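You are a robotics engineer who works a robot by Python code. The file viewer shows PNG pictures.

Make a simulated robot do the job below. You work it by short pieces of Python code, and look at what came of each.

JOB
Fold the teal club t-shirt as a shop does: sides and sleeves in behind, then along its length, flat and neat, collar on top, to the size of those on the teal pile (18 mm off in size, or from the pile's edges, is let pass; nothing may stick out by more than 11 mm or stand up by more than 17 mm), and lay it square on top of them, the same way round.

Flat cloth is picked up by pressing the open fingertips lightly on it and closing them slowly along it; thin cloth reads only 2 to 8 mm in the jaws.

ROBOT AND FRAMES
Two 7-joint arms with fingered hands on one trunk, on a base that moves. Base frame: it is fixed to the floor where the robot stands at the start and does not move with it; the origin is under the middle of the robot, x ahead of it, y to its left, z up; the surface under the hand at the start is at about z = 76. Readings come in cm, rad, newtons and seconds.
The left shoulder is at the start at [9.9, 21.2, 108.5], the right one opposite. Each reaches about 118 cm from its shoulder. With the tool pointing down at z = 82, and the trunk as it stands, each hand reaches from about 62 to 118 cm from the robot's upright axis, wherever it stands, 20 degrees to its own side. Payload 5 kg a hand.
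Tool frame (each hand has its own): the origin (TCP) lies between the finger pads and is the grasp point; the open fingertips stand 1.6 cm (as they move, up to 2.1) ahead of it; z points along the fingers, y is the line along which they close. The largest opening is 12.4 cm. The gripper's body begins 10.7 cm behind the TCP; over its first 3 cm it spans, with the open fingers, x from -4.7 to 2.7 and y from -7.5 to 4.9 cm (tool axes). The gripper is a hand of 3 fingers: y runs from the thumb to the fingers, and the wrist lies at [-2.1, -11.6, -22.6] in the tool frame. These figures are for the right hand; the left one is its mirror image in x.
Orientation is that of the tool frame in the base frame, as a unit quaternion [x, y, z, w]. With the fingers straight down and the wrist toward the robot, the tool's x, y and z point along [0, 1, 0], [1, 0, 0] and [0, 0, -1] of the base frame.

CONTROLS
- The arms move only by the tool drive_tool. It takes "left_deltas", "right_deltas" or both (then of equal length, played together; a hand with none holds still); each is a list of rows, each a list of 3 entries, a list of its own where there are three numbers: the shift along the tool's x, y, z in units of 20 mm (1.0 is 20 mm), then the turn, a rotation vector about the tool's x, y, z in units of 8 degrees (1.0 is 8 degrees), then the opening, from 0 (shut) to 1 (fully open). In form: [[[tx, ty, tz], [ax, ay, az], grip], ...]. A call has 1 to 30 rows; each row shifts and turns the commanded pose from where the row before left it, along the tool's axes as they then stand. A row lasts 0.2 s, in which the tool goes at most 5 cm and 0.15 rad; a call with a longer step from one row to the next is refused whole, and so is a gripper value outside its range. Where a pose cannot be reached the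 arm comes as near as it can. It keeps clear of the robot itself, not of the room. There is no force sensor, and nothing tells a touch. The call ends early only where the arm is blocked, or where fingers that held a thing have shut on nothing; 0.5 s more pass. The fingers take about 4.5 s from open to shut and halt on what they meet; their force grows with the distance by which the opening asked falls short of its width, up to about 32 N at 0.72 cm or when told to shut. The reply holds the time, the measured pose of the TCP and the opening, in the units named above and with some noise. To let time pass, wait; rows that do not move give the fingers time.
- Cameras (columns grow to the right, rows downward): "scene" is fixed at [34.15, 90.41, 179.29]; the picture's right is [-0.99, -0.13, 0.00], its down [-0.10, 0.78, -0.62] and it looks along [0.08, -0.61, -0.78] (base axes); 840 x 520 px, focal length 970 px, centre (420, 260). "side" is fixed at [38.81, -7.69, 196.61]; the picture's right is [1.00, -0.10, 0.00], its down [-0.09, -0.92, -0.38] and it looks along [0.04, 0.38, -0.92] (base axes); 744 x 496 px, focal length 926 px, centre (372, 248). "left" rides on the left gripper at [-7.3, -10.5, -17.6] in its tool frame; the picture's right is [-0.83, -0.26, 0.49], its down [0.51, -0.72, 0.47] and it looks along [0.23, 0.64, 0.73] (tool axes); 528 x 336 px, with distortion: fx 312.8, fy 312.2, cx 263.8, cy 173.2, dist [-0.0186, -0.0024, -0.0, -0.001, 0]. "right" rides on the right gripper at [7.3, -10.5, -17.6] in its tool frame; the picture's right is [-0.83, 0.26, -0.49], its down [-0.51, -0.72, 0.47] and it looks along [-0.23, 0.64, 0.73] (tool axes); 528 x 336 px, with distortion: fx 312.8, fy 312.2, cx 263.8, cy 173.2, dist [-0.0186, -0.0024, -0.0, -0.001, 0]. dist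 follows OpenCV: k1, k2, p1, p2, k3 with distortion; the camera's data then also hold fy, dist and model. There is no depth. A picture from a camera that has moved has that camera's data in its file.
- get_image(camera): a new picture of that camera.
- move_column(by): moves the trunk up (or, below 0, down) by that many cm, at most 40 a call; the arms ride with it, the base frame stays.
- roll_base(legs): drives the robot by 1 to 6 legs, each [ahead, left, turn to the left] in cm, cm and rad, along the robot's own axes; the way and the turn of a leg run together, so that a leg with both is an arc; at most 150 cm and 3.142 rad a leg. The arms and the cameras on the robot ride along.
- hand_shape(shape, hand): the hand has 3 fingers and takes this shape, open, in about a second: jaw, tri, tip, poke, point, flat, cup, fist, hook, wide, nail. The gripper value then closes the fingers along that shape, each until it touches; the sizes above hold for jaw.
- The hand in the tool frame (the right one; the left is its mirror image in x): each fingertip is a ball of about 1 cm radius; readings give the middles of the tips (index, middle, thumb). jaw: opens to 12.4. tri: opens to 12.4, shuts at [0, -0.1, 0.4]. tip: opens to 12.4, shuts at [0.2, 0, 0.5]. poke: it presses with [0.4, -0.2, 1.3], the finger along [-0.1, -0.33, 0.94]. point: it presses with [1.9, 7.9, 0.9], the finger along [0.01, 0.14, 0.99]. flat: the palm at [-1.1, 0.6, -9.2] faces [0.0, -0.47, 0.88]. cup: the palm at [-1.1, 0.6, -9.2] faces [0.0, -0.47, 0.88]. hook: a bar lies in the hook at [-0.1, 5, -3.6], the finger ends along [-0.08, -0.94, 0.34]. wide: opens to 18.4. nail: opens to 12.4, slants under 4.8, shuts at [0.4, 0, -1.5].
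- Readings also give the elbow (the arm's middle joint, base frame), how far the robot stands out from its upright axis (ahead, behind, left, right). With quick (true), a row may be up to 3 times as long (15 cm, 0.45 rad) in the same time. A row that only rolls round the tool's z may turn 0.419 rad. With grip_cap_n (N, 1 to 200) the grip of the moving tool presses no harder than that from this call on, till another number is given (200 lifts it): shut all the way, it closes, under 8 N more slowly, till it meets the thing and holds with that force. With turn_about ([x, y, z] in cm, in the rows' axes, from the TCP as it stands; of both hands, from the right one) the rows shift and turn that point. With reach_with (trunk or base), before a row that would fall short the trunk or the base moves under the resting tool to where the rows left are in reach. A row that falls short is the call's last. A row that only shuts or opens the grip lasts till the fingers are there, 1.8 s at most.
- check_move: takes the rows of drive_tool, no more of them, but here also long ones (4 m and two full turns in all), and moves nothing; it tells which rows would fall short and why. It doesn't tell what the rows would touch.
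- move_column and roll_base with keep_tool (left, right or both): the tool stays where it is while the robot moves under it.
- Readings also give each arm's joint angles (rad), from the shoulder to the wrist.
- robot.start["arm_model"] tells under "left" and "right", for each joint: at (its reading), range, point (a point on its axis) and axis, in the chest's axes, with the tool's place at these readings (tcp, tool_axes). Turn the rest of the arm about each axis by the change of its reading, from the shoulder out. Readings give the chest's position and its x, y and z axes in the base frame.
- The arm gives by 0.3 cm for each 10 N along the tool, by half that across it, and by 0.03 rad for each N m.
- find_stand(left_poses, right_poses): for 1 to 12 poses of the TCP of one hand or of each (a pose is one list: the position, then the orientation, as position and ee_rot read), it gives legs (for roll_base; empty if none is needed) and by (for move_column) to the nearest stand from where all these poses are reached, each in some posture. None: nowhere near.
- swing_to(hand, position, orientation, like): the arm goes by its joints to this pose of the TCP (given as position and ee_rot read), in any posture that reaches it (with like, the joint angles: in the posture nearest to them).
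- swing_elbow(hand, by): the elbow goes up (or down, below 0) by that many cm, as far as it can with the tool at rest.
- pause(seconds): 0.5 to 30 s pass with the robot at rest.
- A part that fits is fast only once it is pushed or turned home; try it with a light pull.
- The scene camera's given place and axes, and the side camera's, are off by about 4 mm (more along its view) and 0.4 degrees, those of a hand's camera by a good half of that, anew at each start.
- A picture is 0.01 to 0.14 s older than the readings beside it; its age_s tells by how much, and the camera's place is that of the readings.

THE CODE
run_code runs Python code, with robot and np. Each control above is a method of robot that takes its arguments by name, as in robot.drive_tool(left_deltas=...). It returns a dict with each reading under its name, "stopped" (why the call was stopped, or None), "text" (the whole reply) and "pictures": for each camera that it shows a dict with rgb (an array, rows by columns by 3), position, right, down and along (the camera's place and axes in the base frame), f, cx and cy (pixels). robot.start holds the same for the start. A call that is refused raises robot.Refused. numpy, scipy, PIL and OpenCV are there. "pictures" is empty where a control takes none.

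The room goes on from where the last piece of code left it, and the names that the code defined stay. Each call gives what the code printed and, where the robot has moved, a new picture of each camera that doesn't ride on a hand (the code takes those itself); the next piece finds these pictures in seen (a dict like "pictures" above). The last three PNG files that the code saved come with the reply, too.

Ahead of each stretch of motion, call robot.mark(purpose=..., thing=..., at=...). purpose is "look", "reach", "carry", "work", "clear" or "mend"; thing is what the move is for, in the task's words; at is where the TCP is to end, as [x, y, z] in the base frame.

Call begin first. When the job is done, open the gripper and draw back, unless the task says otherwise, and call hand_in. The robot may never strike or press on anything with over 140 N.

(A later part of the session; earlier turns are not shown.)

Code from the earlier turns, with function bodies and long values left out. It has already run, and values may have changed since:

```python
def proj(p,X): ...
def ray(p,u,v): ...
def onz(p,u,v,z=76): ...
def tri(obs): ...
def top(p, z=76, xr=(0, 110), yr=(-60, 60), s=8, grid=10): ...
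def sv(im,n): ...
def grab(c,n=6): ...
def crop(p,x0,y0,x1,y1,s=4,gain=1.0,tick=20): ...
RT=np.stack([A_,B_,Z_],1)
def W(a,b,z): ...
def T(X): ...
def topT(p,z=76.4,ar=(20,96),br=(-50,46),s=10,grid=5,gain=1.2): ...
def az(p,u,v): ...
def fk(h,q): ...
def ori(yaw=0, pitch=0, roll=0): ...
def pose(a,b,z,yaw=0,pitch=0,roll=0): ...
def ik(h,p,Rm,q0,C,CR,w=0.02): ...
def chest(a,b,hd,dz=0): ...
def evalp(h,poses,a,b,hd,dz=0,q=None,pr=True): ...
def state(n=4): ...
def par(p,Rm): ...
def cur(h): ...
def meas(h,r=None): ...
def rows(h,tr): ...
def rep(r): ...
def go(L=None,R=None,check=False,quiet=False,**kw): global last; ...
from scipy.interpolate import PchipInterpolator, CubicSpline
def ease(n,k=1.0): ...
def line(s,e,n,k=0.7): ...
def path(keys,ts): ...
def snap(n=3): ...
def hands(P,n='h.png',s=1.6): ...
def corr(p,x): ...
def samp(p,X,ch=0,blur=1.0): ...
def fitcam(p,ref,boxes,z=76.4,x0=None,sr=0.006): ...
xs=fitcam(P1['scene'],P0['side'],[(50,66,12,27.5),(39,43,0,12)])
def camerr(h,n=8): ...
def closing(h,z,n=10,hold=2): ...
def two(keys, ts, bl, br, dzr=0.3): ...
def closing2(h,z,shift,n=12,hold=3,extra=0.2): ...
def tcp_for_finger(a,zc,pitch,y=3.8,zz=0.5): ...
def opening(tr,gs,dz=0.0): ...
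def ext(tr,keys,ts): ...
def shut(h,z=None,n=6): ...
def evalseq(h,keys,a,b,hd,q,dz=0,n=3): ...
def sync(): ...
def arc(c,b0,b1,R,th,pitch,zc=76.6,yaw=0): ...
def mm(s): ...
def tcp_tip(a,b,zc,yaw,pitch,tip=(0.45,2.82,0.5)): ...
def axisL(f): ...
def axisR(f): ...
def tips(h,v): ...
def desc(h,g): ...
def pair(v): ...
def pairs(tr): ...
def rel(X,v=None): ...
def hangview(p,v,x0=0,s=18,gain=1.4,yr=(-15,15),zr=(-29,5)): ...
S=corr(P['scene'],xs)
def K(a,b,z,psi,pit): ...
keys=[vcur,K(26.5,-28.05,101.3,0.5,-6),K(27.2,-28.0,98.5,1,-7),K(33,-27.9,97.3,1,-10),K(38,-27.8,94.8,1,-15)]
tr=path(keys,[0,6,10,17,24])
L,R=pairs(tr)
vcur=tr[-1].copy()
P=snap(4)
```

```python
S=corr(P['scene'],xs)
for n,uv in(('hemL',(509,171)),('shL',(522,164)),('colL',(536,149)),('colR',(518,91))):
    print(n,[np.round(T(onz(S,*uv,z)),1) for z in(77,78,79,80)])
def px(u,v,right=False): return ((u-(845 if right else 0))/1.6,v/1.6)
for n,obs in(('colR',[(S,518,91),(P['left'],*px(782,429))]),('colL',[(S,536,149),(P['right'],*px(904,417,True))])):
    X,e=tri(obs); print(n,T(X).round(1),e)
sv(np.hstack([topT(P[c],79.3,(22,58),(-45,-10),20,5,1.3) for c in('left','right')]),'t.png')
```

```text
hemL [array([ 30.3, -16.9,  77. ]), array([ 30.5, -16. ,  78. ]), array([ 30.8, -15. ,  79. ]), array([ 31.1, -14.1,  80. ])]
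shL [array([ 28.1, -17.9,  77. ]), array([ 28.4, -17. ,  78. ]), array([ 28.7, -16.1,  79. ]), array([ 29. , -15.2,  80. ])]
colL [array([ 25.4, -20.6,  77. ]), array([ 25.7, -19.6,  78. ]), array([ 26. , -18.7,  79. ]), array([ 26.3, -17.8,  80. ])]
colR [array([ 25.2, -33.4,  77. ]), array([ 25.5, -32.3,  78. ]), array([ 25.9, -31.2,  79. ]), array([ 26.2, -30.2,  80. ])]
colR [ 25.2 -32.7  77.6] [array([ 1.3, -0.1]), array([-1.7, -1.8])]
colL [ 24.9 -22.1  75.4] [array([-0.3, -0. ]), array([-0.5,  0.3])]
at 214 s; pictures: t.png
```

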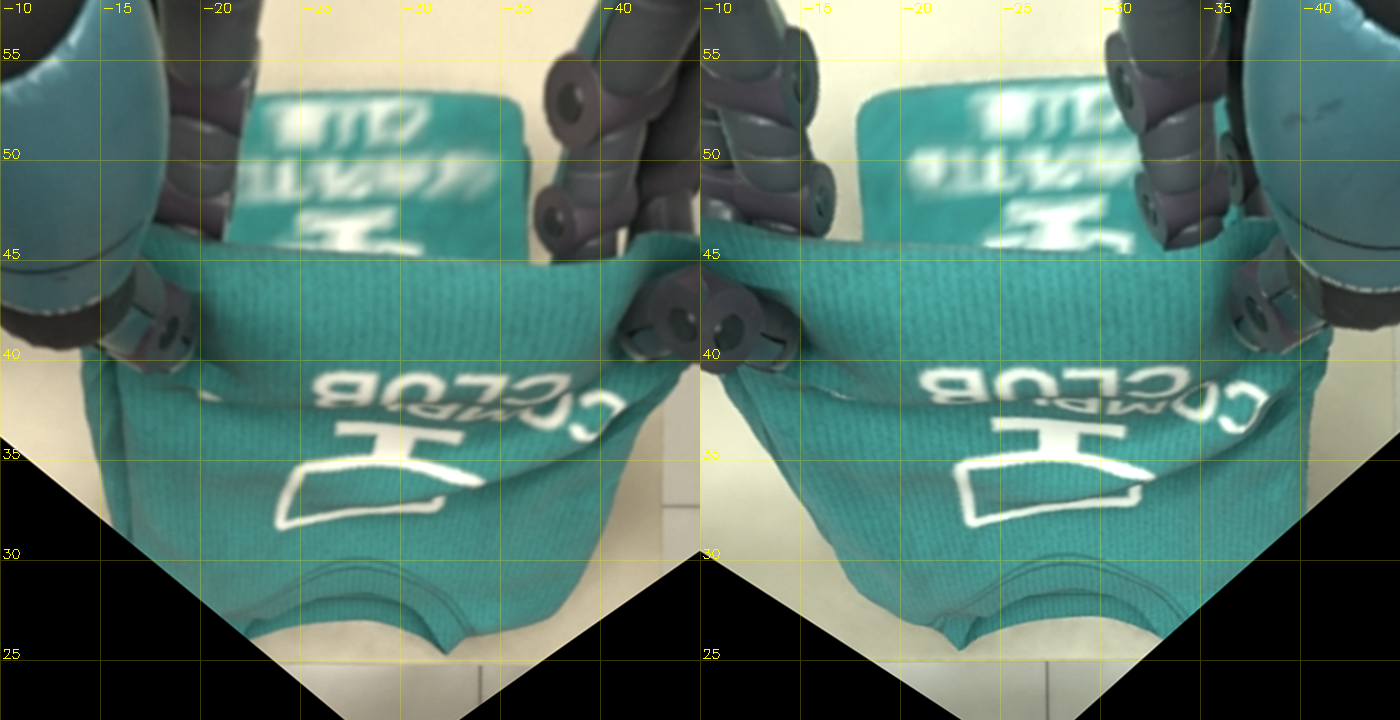

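```python
keys=[vcur,K(43.5,-27.8,89.8,1,-22),K(49,-27.7,85.2,1,-30)]
e=ease(16,0.7)
tr=PchipInterpolator([0,0.5,1],np.array(keys))(e)
L,R=pairs(tr)
r=go(L,R); vcur=tr[-1].copy()
P=snap(4); hands(P)
S=corr(P['scene'],xs)
sv(crop(P['scene'],320,20,560,200,6,1.7),'s.png')
sv(np.hstack([topT(P[c],80.5,(22,58),(-45,-10),20,5,1.3) for c in('left','right')]),'t.png')
```

```text
t 217.7 stopped None
left cmd [ 48.88 -20.6   85.1  -21.24 -28.12 -10.91   0.  ] 
   meas [ 48.88 -20.53  84.96 -20.84 -28.25 -10.42] w 0.52 tips [[-0.25, 1.42, 0.48], [1.58, 0.83, 0.3], [-0.46, -1.03, 0.34]] 
   q [2.238, -0.058, -1.593, 1.316, 1.599, -1.342, 0.901] elb [ 30.  24. 110.]
right cmd [ 49.12 -34.8   85.3   23.57 -28.06  11.07   0.  ] 
   meas [ 49.13 -34.72  85.31  23.56 -27.88  10.84] w 0.63 tips [[0.7, 1.37, 0.57], [-1.54, 1.36, 0.45], [-0.28, -0.76, 0.22]] 
   q [2.323, 1.37, -1.679, 1.782, 1.714, -1.381, 0.295] elb [ 14. -63. 110.]
at 218 s; pictures: scene, side, h.png, s.png, t.png
```

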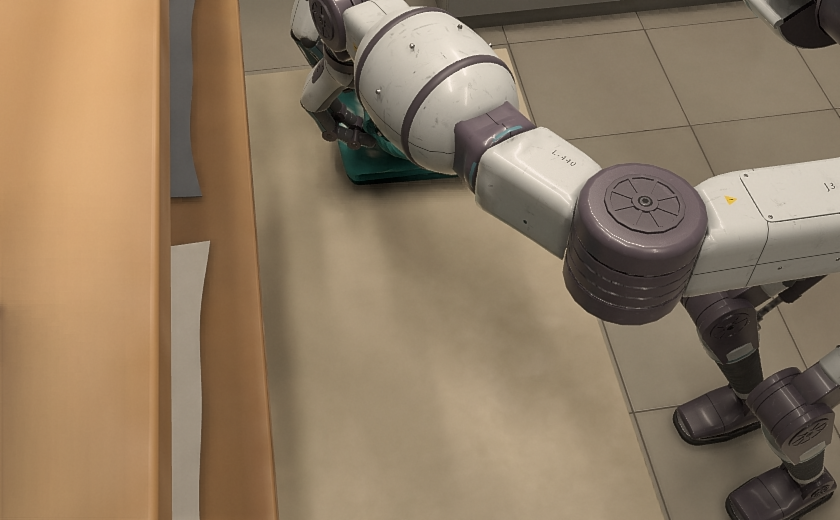

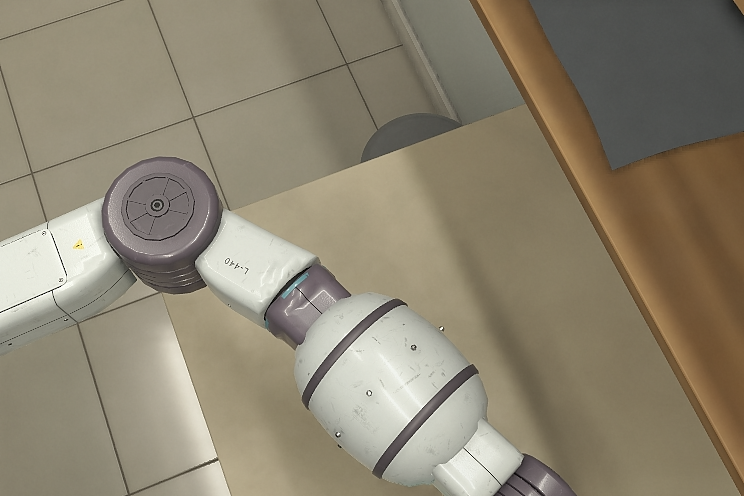

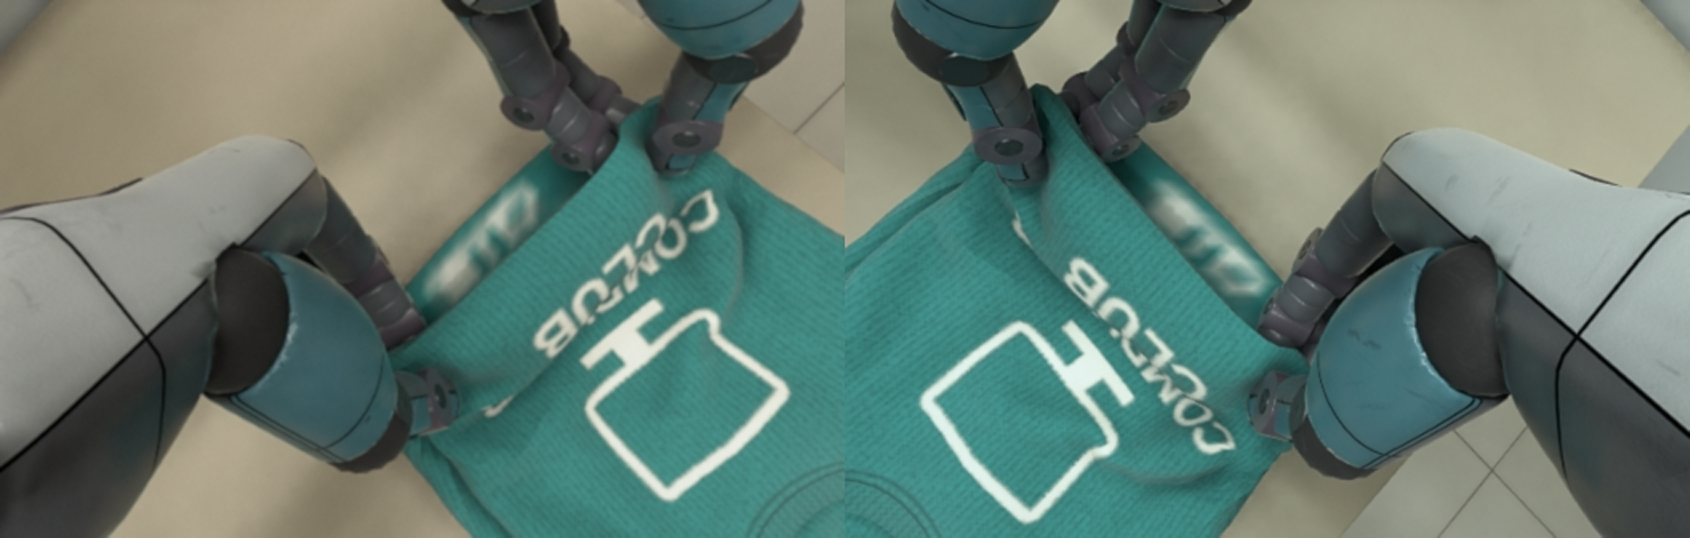

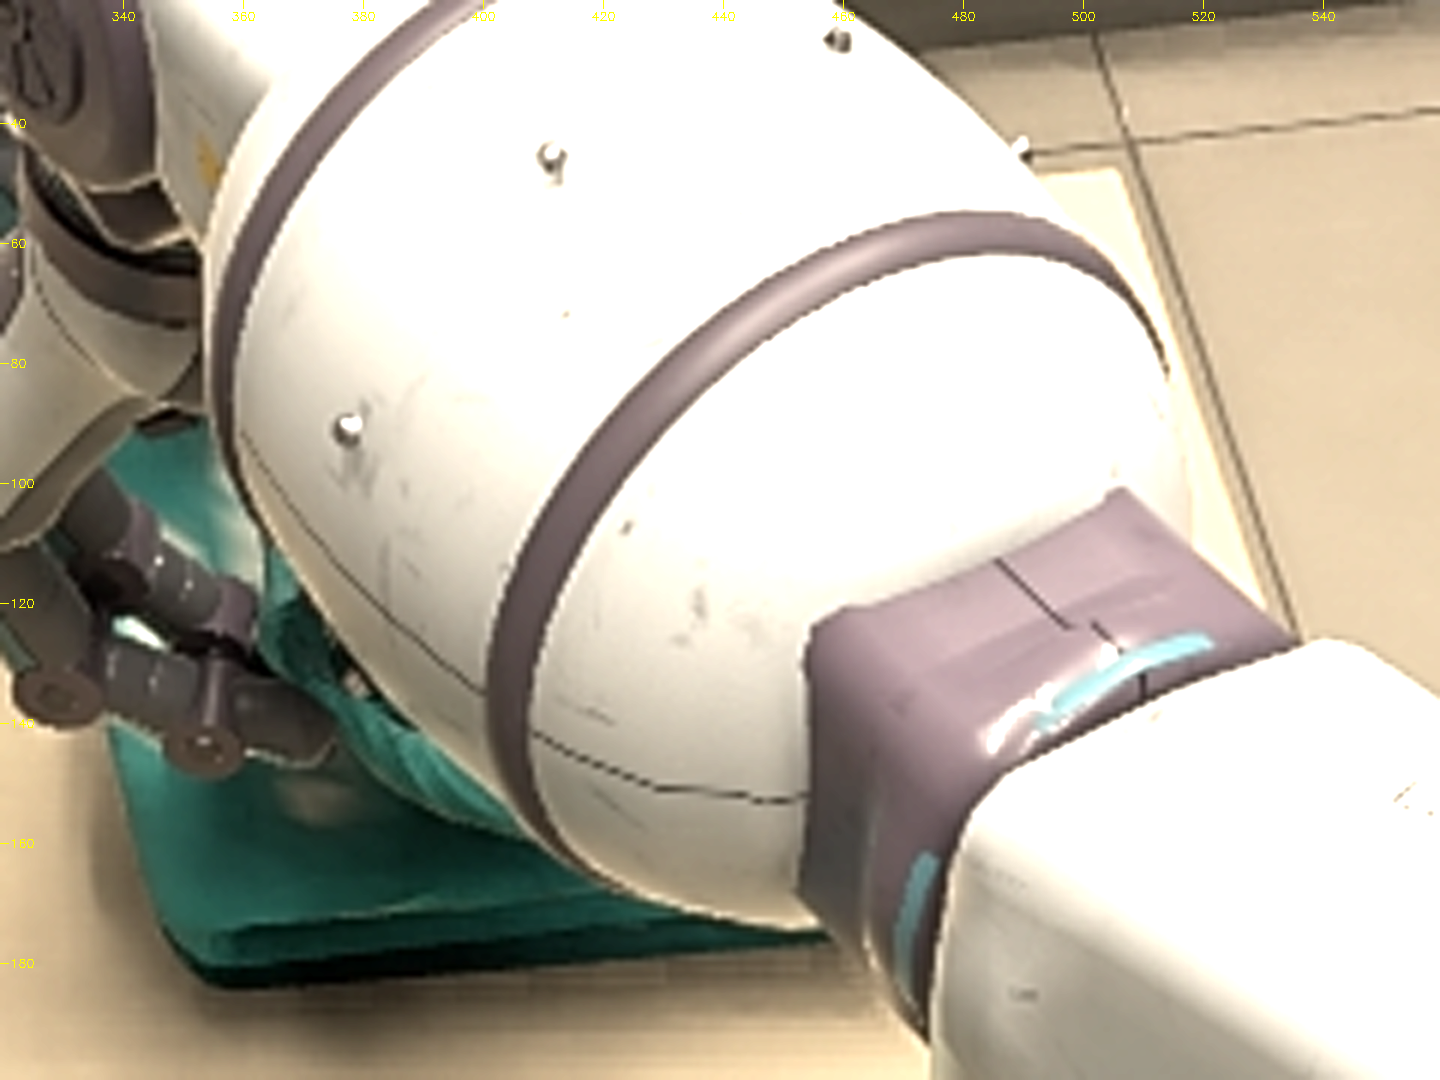

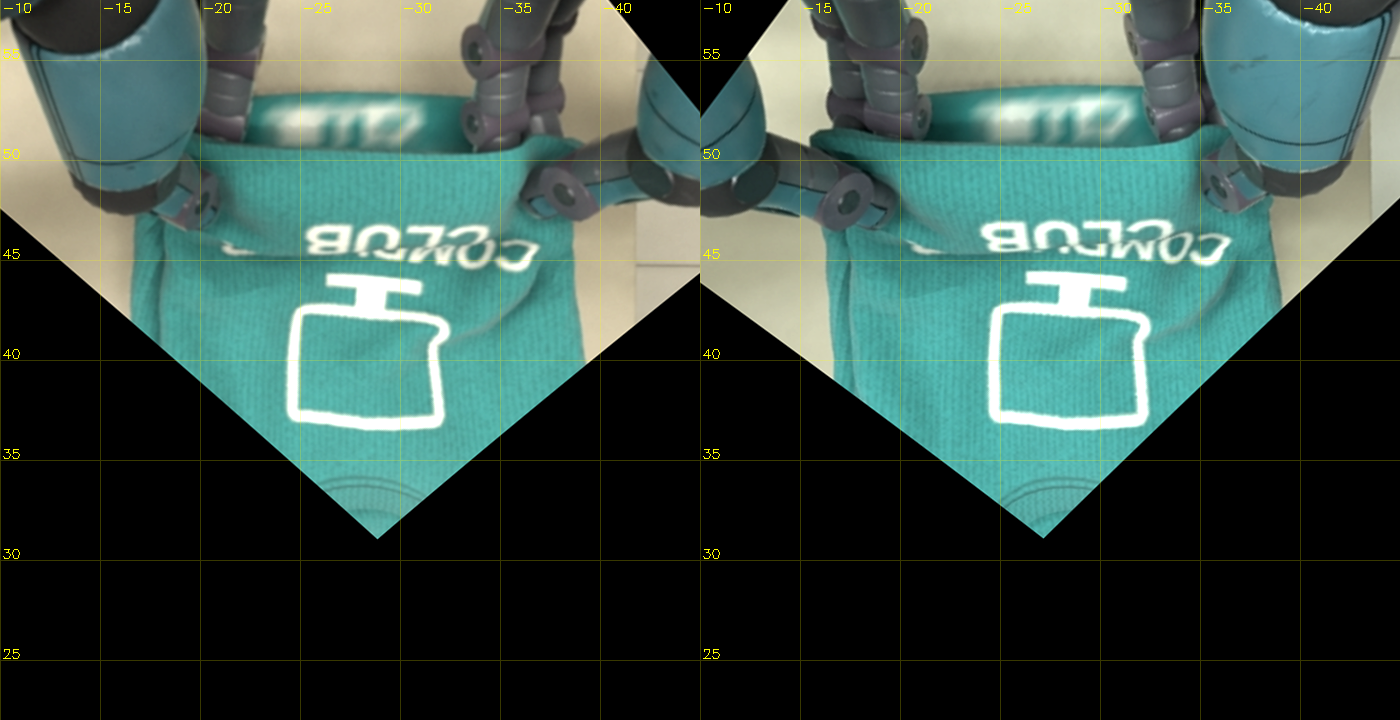

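```python
keys=[vcur,K(50.6,-27.62,83.6,1,-32),K(51.7,-27.55,82.4,1,-33)]
e=ease(9,0.7)
tr=PchipInterpolator([0,0.5,1],np.array(keys))(e)
L,R=pairs(tr)
r=go(L,R); vcur=tr[-1].copy()
P=snap(4); hands(P)
sv(crop(P['scene'],290,60,470,200,7,1.7),'s.png')
sv(np.hstack([topT(P[c],81.0,(30,60),(-45,-10),22,5,1.3) for c in('left','right')]),'t.png')
print([T(P[c]['position']).round(1) for c in('left','right')])
```

```text
t 221.9 stopped None
left cmd [ 51.58 -20.45  82.3  -21.89 -30.89 -12.23   0.  ] 
   meas [ 51.59 -20.35  82.19 -21.65 -30.95 -11.74] w 0.52 tips [[-0.25, 1.42, 0.48], [1.58, 0.83, 0.3], [-0.46, -1.03, 0.34]] 
   q [2.196, -0.101, -1.6, 1.169, 1.63, -1.351, 0.796] elb [ 31.  22. 108.]
right cmd [ 51.82 -34.65  82.5   24.23 -30.83  12.41   0.  ] 
   meas [ 51.74 -34.61  82.56  24.3  -30.98  12.55] w 0.62 tips [[0.7, 1.37, 0.57], [-1.59, 1.26, 0.37], [-0.19, -0.77, 0.22]] 
   q [2.272, 1.295, -1.688, 1.663, 1.742, -1.381, 0.251] elb [ 17. -61. 109.]
[array([ 50.8, -23.9, 103.6]), array([ 51.1, -31.3, 103.9])]
at 222 s; pictures: scene, side, h.png, s.png, t.png
```

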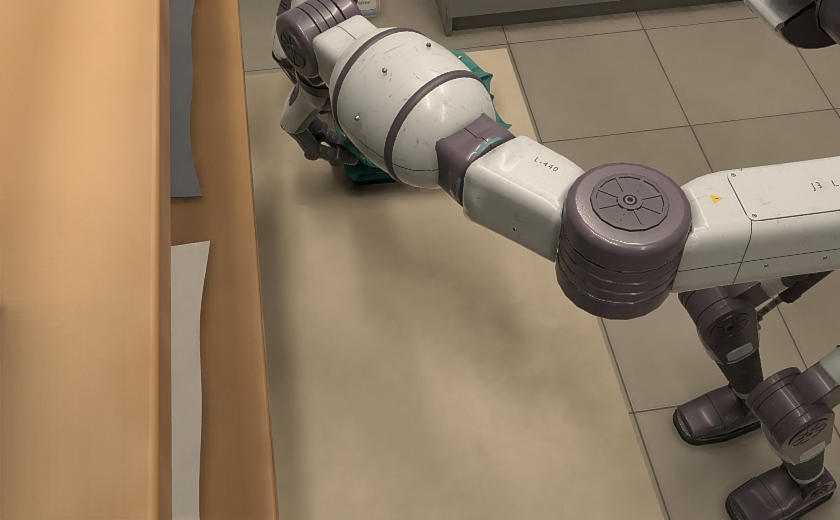

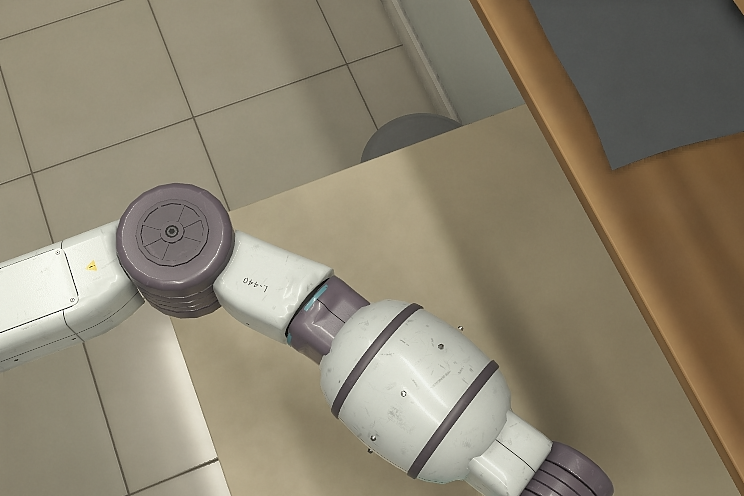

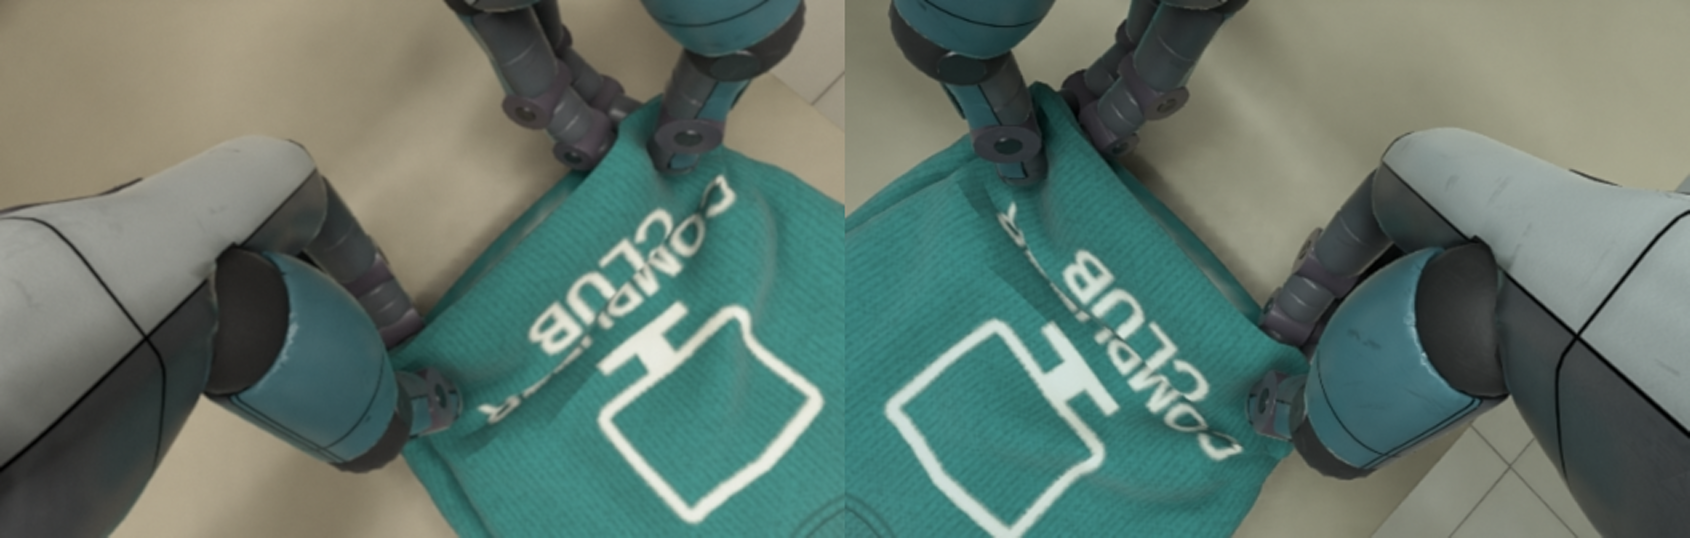

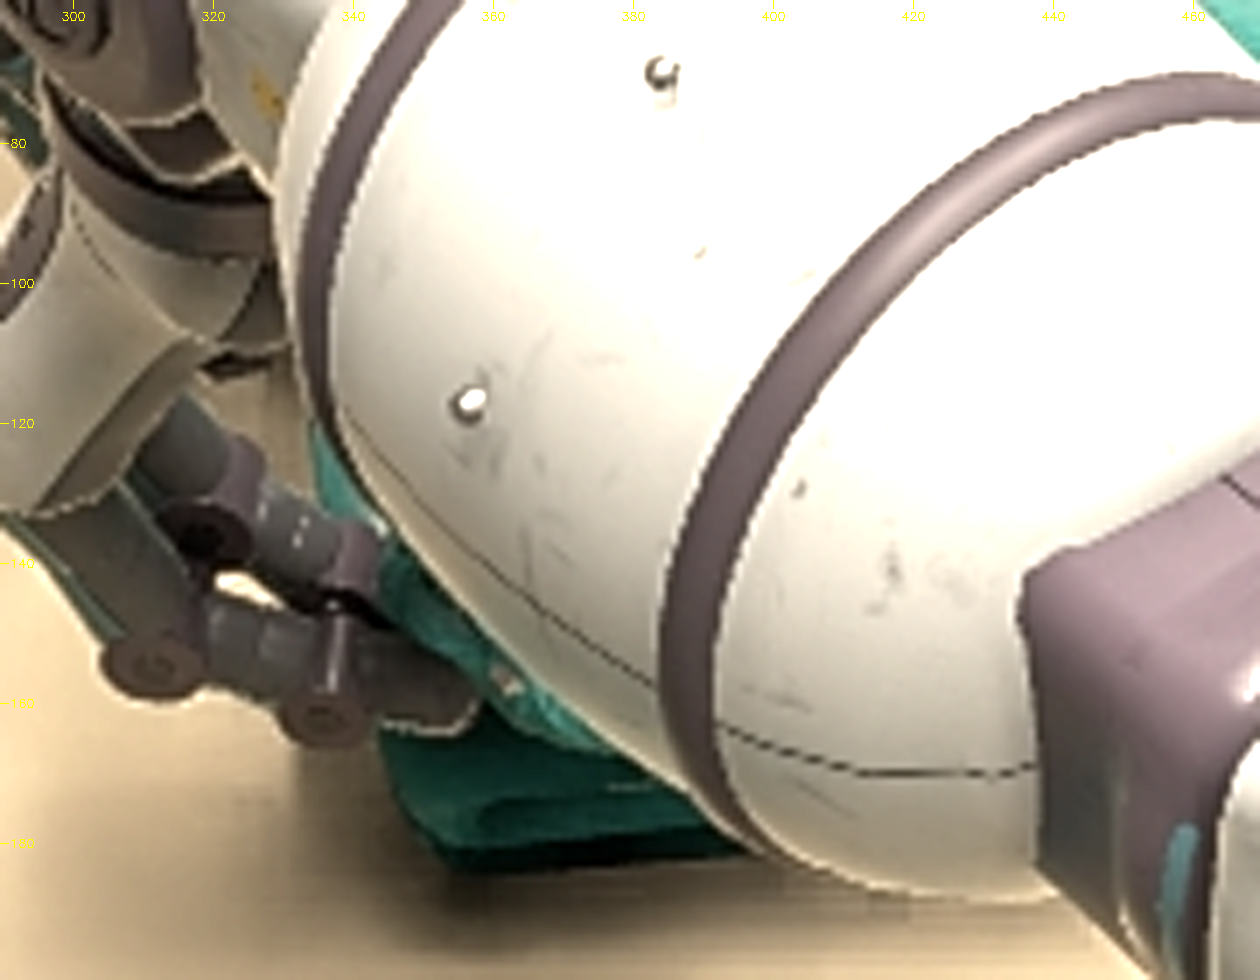

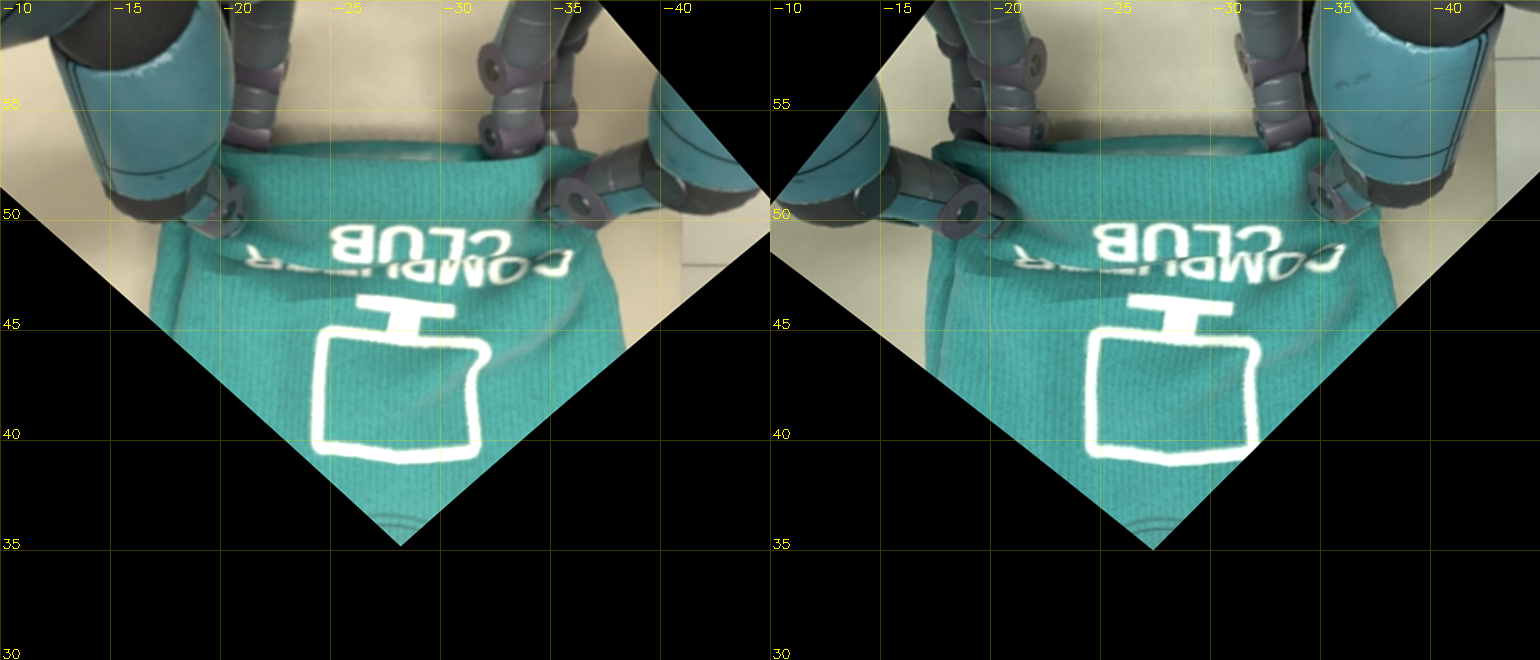

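```python
S=corr(P['scene'],xs)
sv(crop(P['scene'],430,30,540,150,9,1.7),'s.png')
for n,uv in(('colL',(511.5,125.5)),('colR',(493.5,75)),('shR',(460,50)),('pileL',(506.5,135)),('pileR',(489,87)),('pile shR',(463,68))):
    print(n,[np.round(T(onz(S,*uv,z)),1) for z in(79,80,81,82)])
```

```text
colL [array([ 28.5, -24. ,  79. ]), array([ 28.8, -23. ,  80. ]), array([ 29.1, -22. ,  81. ]), array([ 29.4, -21. ,  82. ])]
colR [array([ 28.8, -35.4,  79. ]), array([ 29.1, -34.3,  80. ]), array([ 29.4, -33.2,  81. ]), array([ 29.7, -32.1,  82. ])]
shR [array([ 32.9, -42.1,  79. ]), array([ 33.1, -40.9,  80. ]), array([ 33.4, -39.7,  81. ]), array([ 33.6, -38.5,  82. ])]
pileL [array([ 29.6, -22.2,  79. ]), array([ 29.9, -21.2,  80. ]), array([ 30.2, -20.2,  81. ]), array([ 30.5, -19.2,  82. ])]
pileR [array([ 30.1, -32.8,  79. ]), array([ 30.3, -31.7,  80. ]), array([ 30.6, -30.6,  81. ]), array([ 30.9, -29.6,  82. ])]
pile shR [array([ 33.2, -37.8,  79. ]), array([ 33.4, -36.6,  80. ]), array([ 33.7, -35.5,  81. ]), array([ 33.9, -34.3,  82. ])]
at 222 s; pictures: s.png
```

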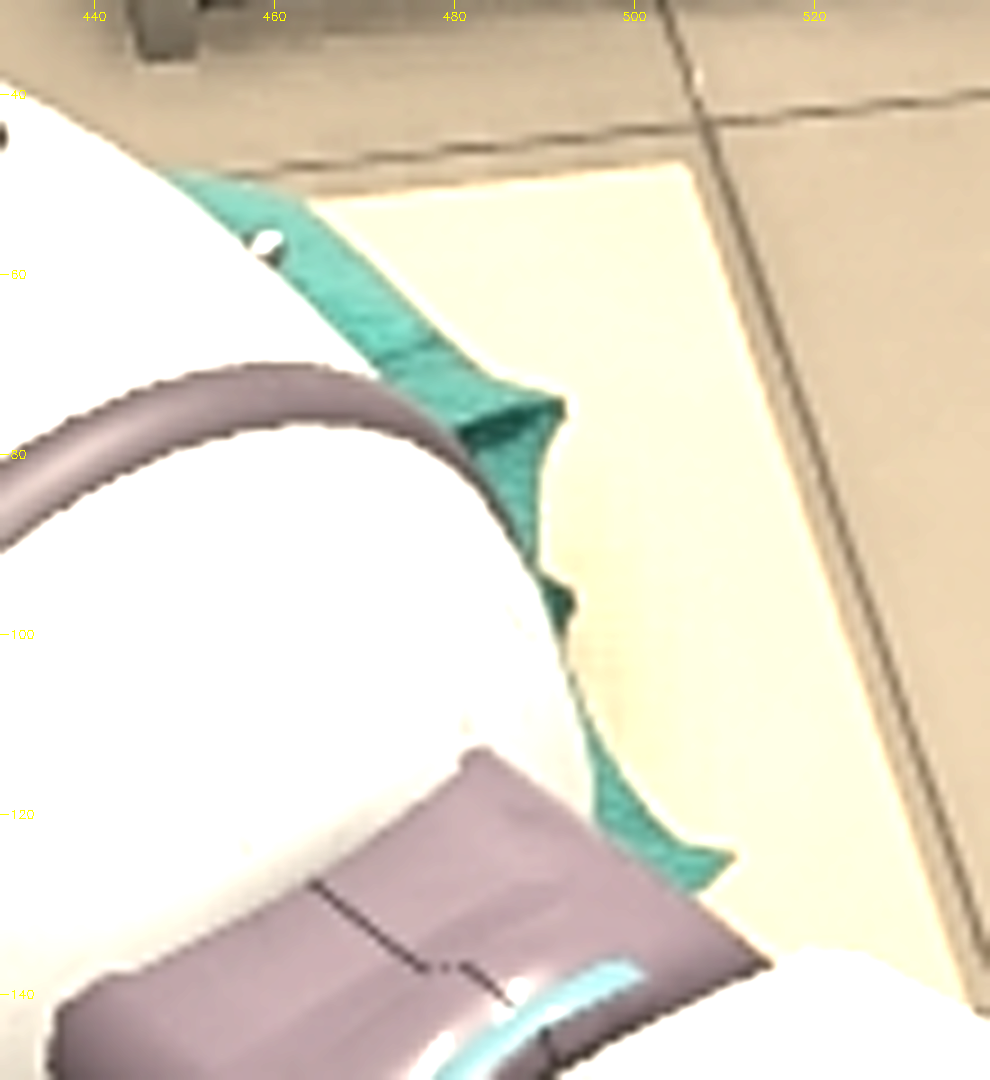

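```python
def rel_tr(h,db,yaw):
    s=cur(h); s[6]=0.1
    k1=s+[0.9,0,0.1,0,0,0,0.12]; k2=s+[2.2,0,0.5,0,0,0,0.23]; k3=s+[3.2,0,3.5,0,3,0,0.25]
    k4=np.array([50,s[1]+0.3*db,93,s[3],-20,s[5]*0.6,0.35]); k5=np.array([33,s[1]+db,103,yaw,-12,0,0.35])
    return np.vstack([s,path([s,k1,k2,k3,k4,k5],[0,3,6,10,17,29])])
L=rel_tr('left',3.0,-20); R=rel_tr('right',-3.0,20)
r=go(L,R,check=True)
if 'every row is in reach' in r['text']:
    robot.mark(purpose='clear',thing='teal club t-shirt, let go on the pile',at=list(W(*L[-1,:3])))
    r=go(L,R)
    P=snap(4); hands(P)
    sv(crop(P['scene'],310,30,550,200,6,1.7),'s.png')
    sv(np.hstack([topT(P[c],81.0,(24,60),(-45,-10),22,5,1.3) for c in('left','right')]),'t.png')
    print([T(P[c]['position']).round(1) for c in('left','right')])
```

```text
every row is in reach
left fingertips at the last pose, as now bent (base frame): [[37.9, -7.5, 102.1], [37.5, -5.6, 102.5], [35.6, -7.5, 102.8]]
right fingertips at the last pose, as now bent (base frame): [[43.1, -25.4, 102.3], [44.2, -27.2, 102.4], [41.9, -27.3, 103.0]]
t 228.9 stopped None
left cmd [ 33.   -17.45 103.   -20.   -12.     0.     0.35] 
   meas [ 33.13 -17.34 102.96 -20.1  -12.1    0.21] w 4.28 tips [[-0.78, 3.11, 0.48], [1.55, 3.11, 0.48], [0.05, -3.24, 0.33]] 
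   q [2.571, 0.099, -1.475, 1.899, 1.541, -1.447, 1.286] elb [ 26.  31. 126.]
right cmd [ 33.   -37.65 103.    20.   -12.    -0.     0.35] 
   meas [ 32.9  -37.66 103.04  20.12 -12.22   0.05] w 4.3 tips [[0.9, 3.09, 0.46], [-1.58, 3.15, 0.48], [-0.1, -3.27, 0.25]] 
   q [2.578, 1.716, -1.408, 2.255, 1.696, -1.618, 0.414] elb [ -2. -68. 108.]
[array([ 24.4, -22. , 122.4]), array([ 24.4, -33. , 122.3])]
at 229 s; pictures: scene, side, h.png, s.png, t.png
```

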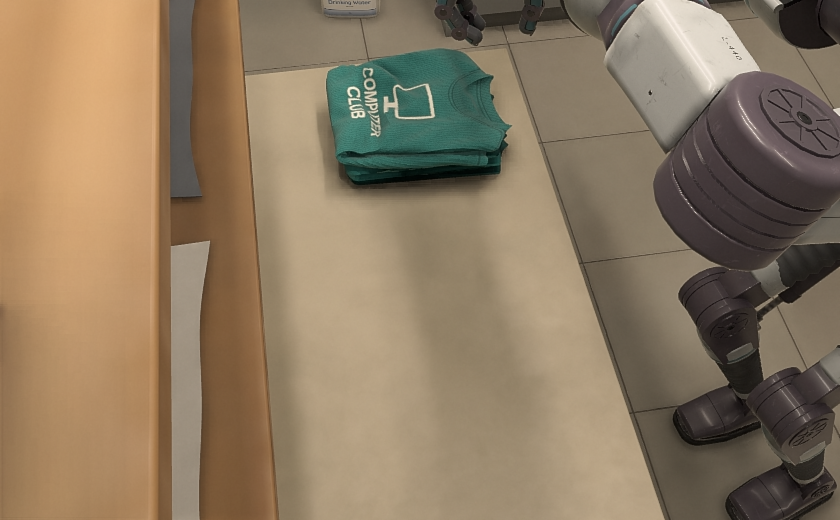

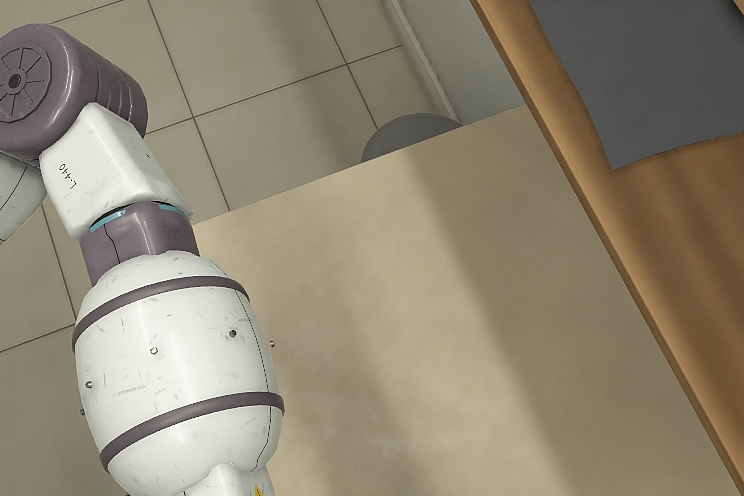

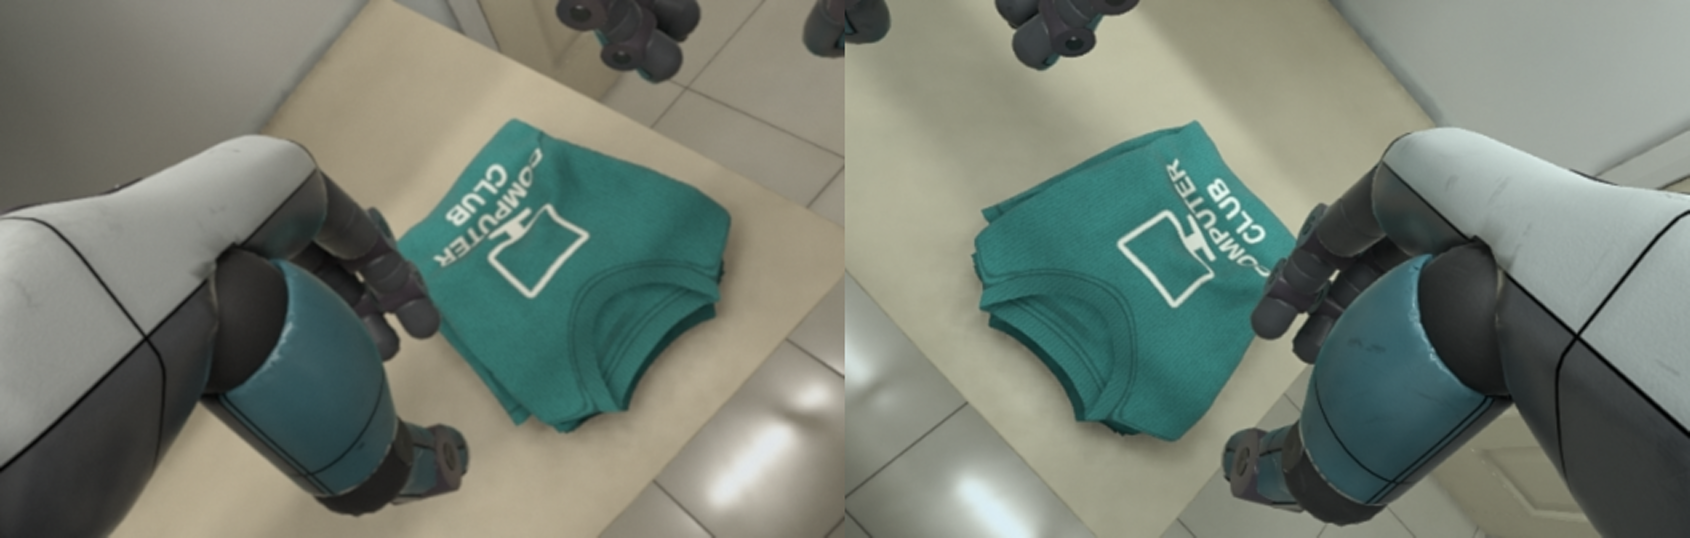

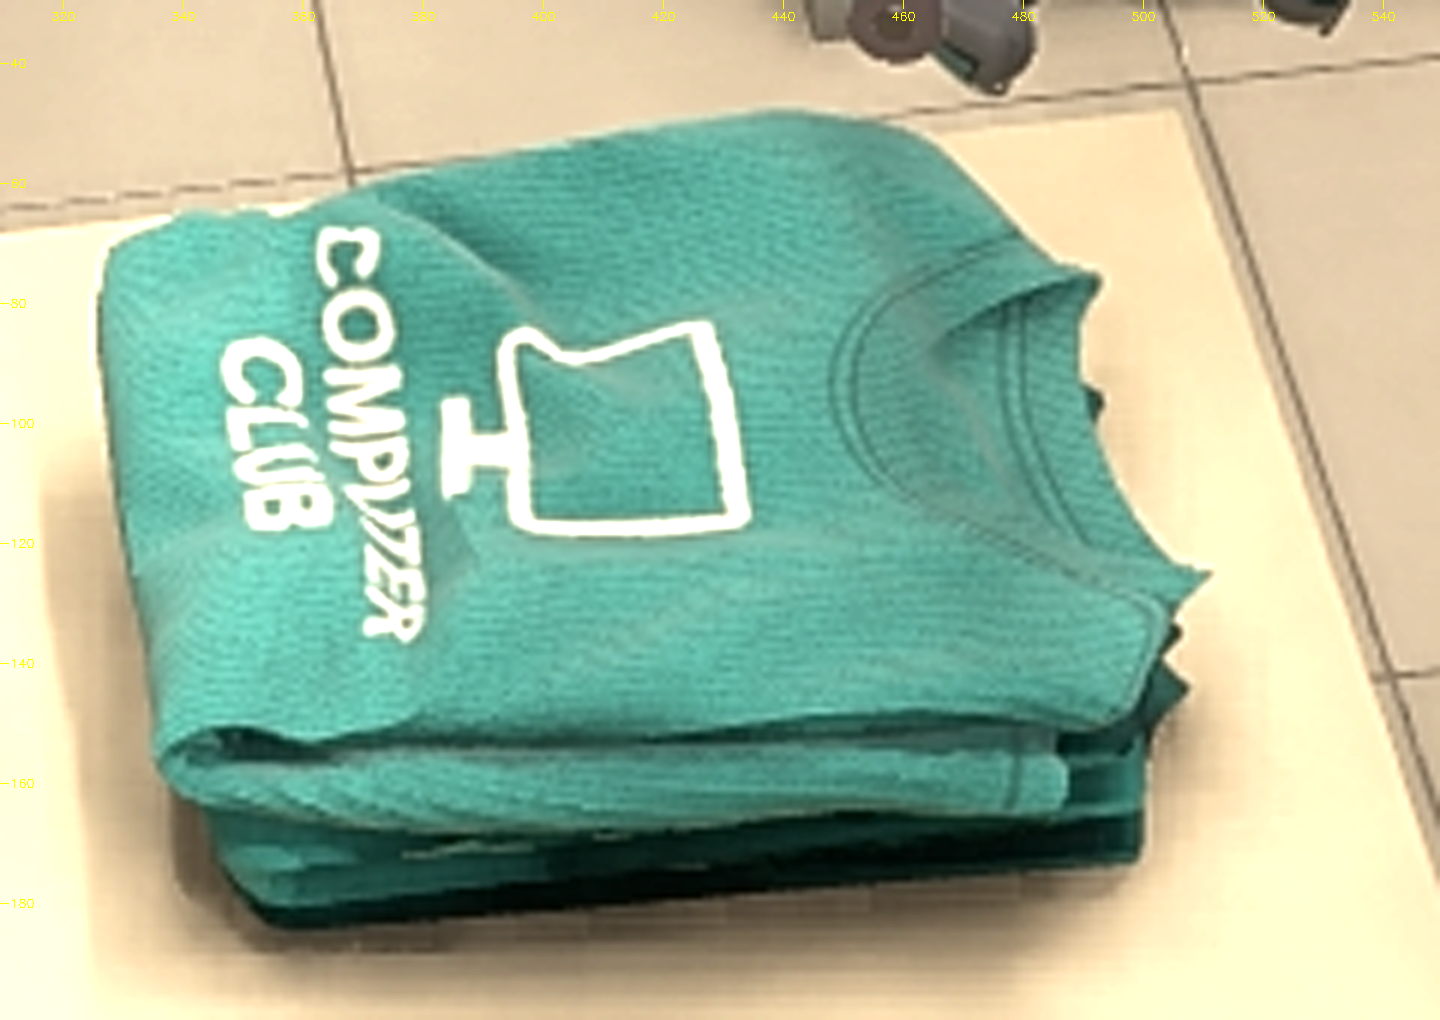

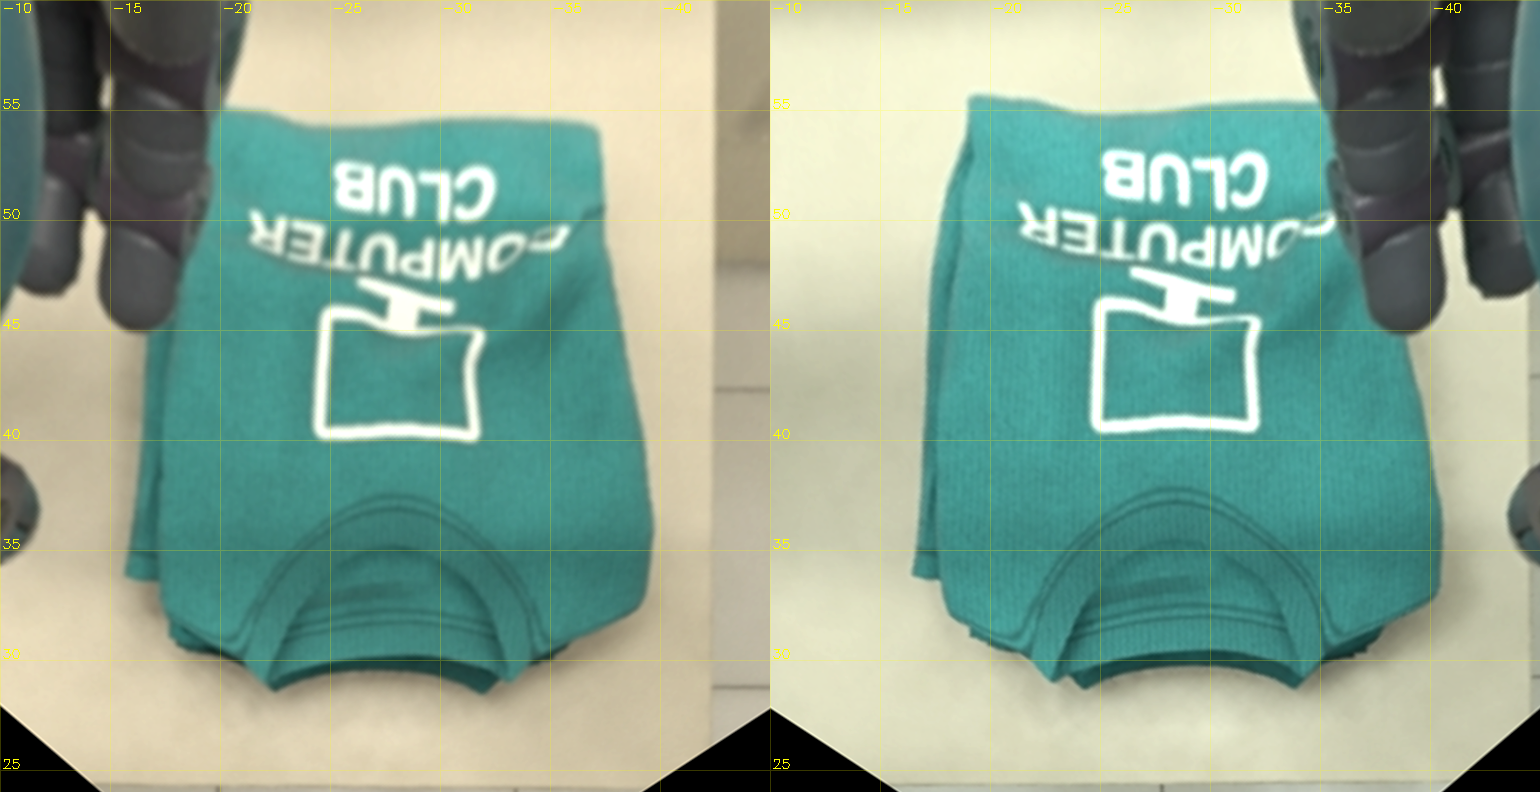

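```python
PA=snap(8)
S=corr(PA['scene'],xs)
sv(crop(PA['left'],230,60,470,290,6,1.5),'l.png')
sv(crop(PA['right'],70,60,310,290,6,1.5),'r.png')
sv(crop(PA['scene'],315,35,525,195,7,1.7),'s.png')
```

```text
at 229 s; pictures: l.png, r.png, s.png
```

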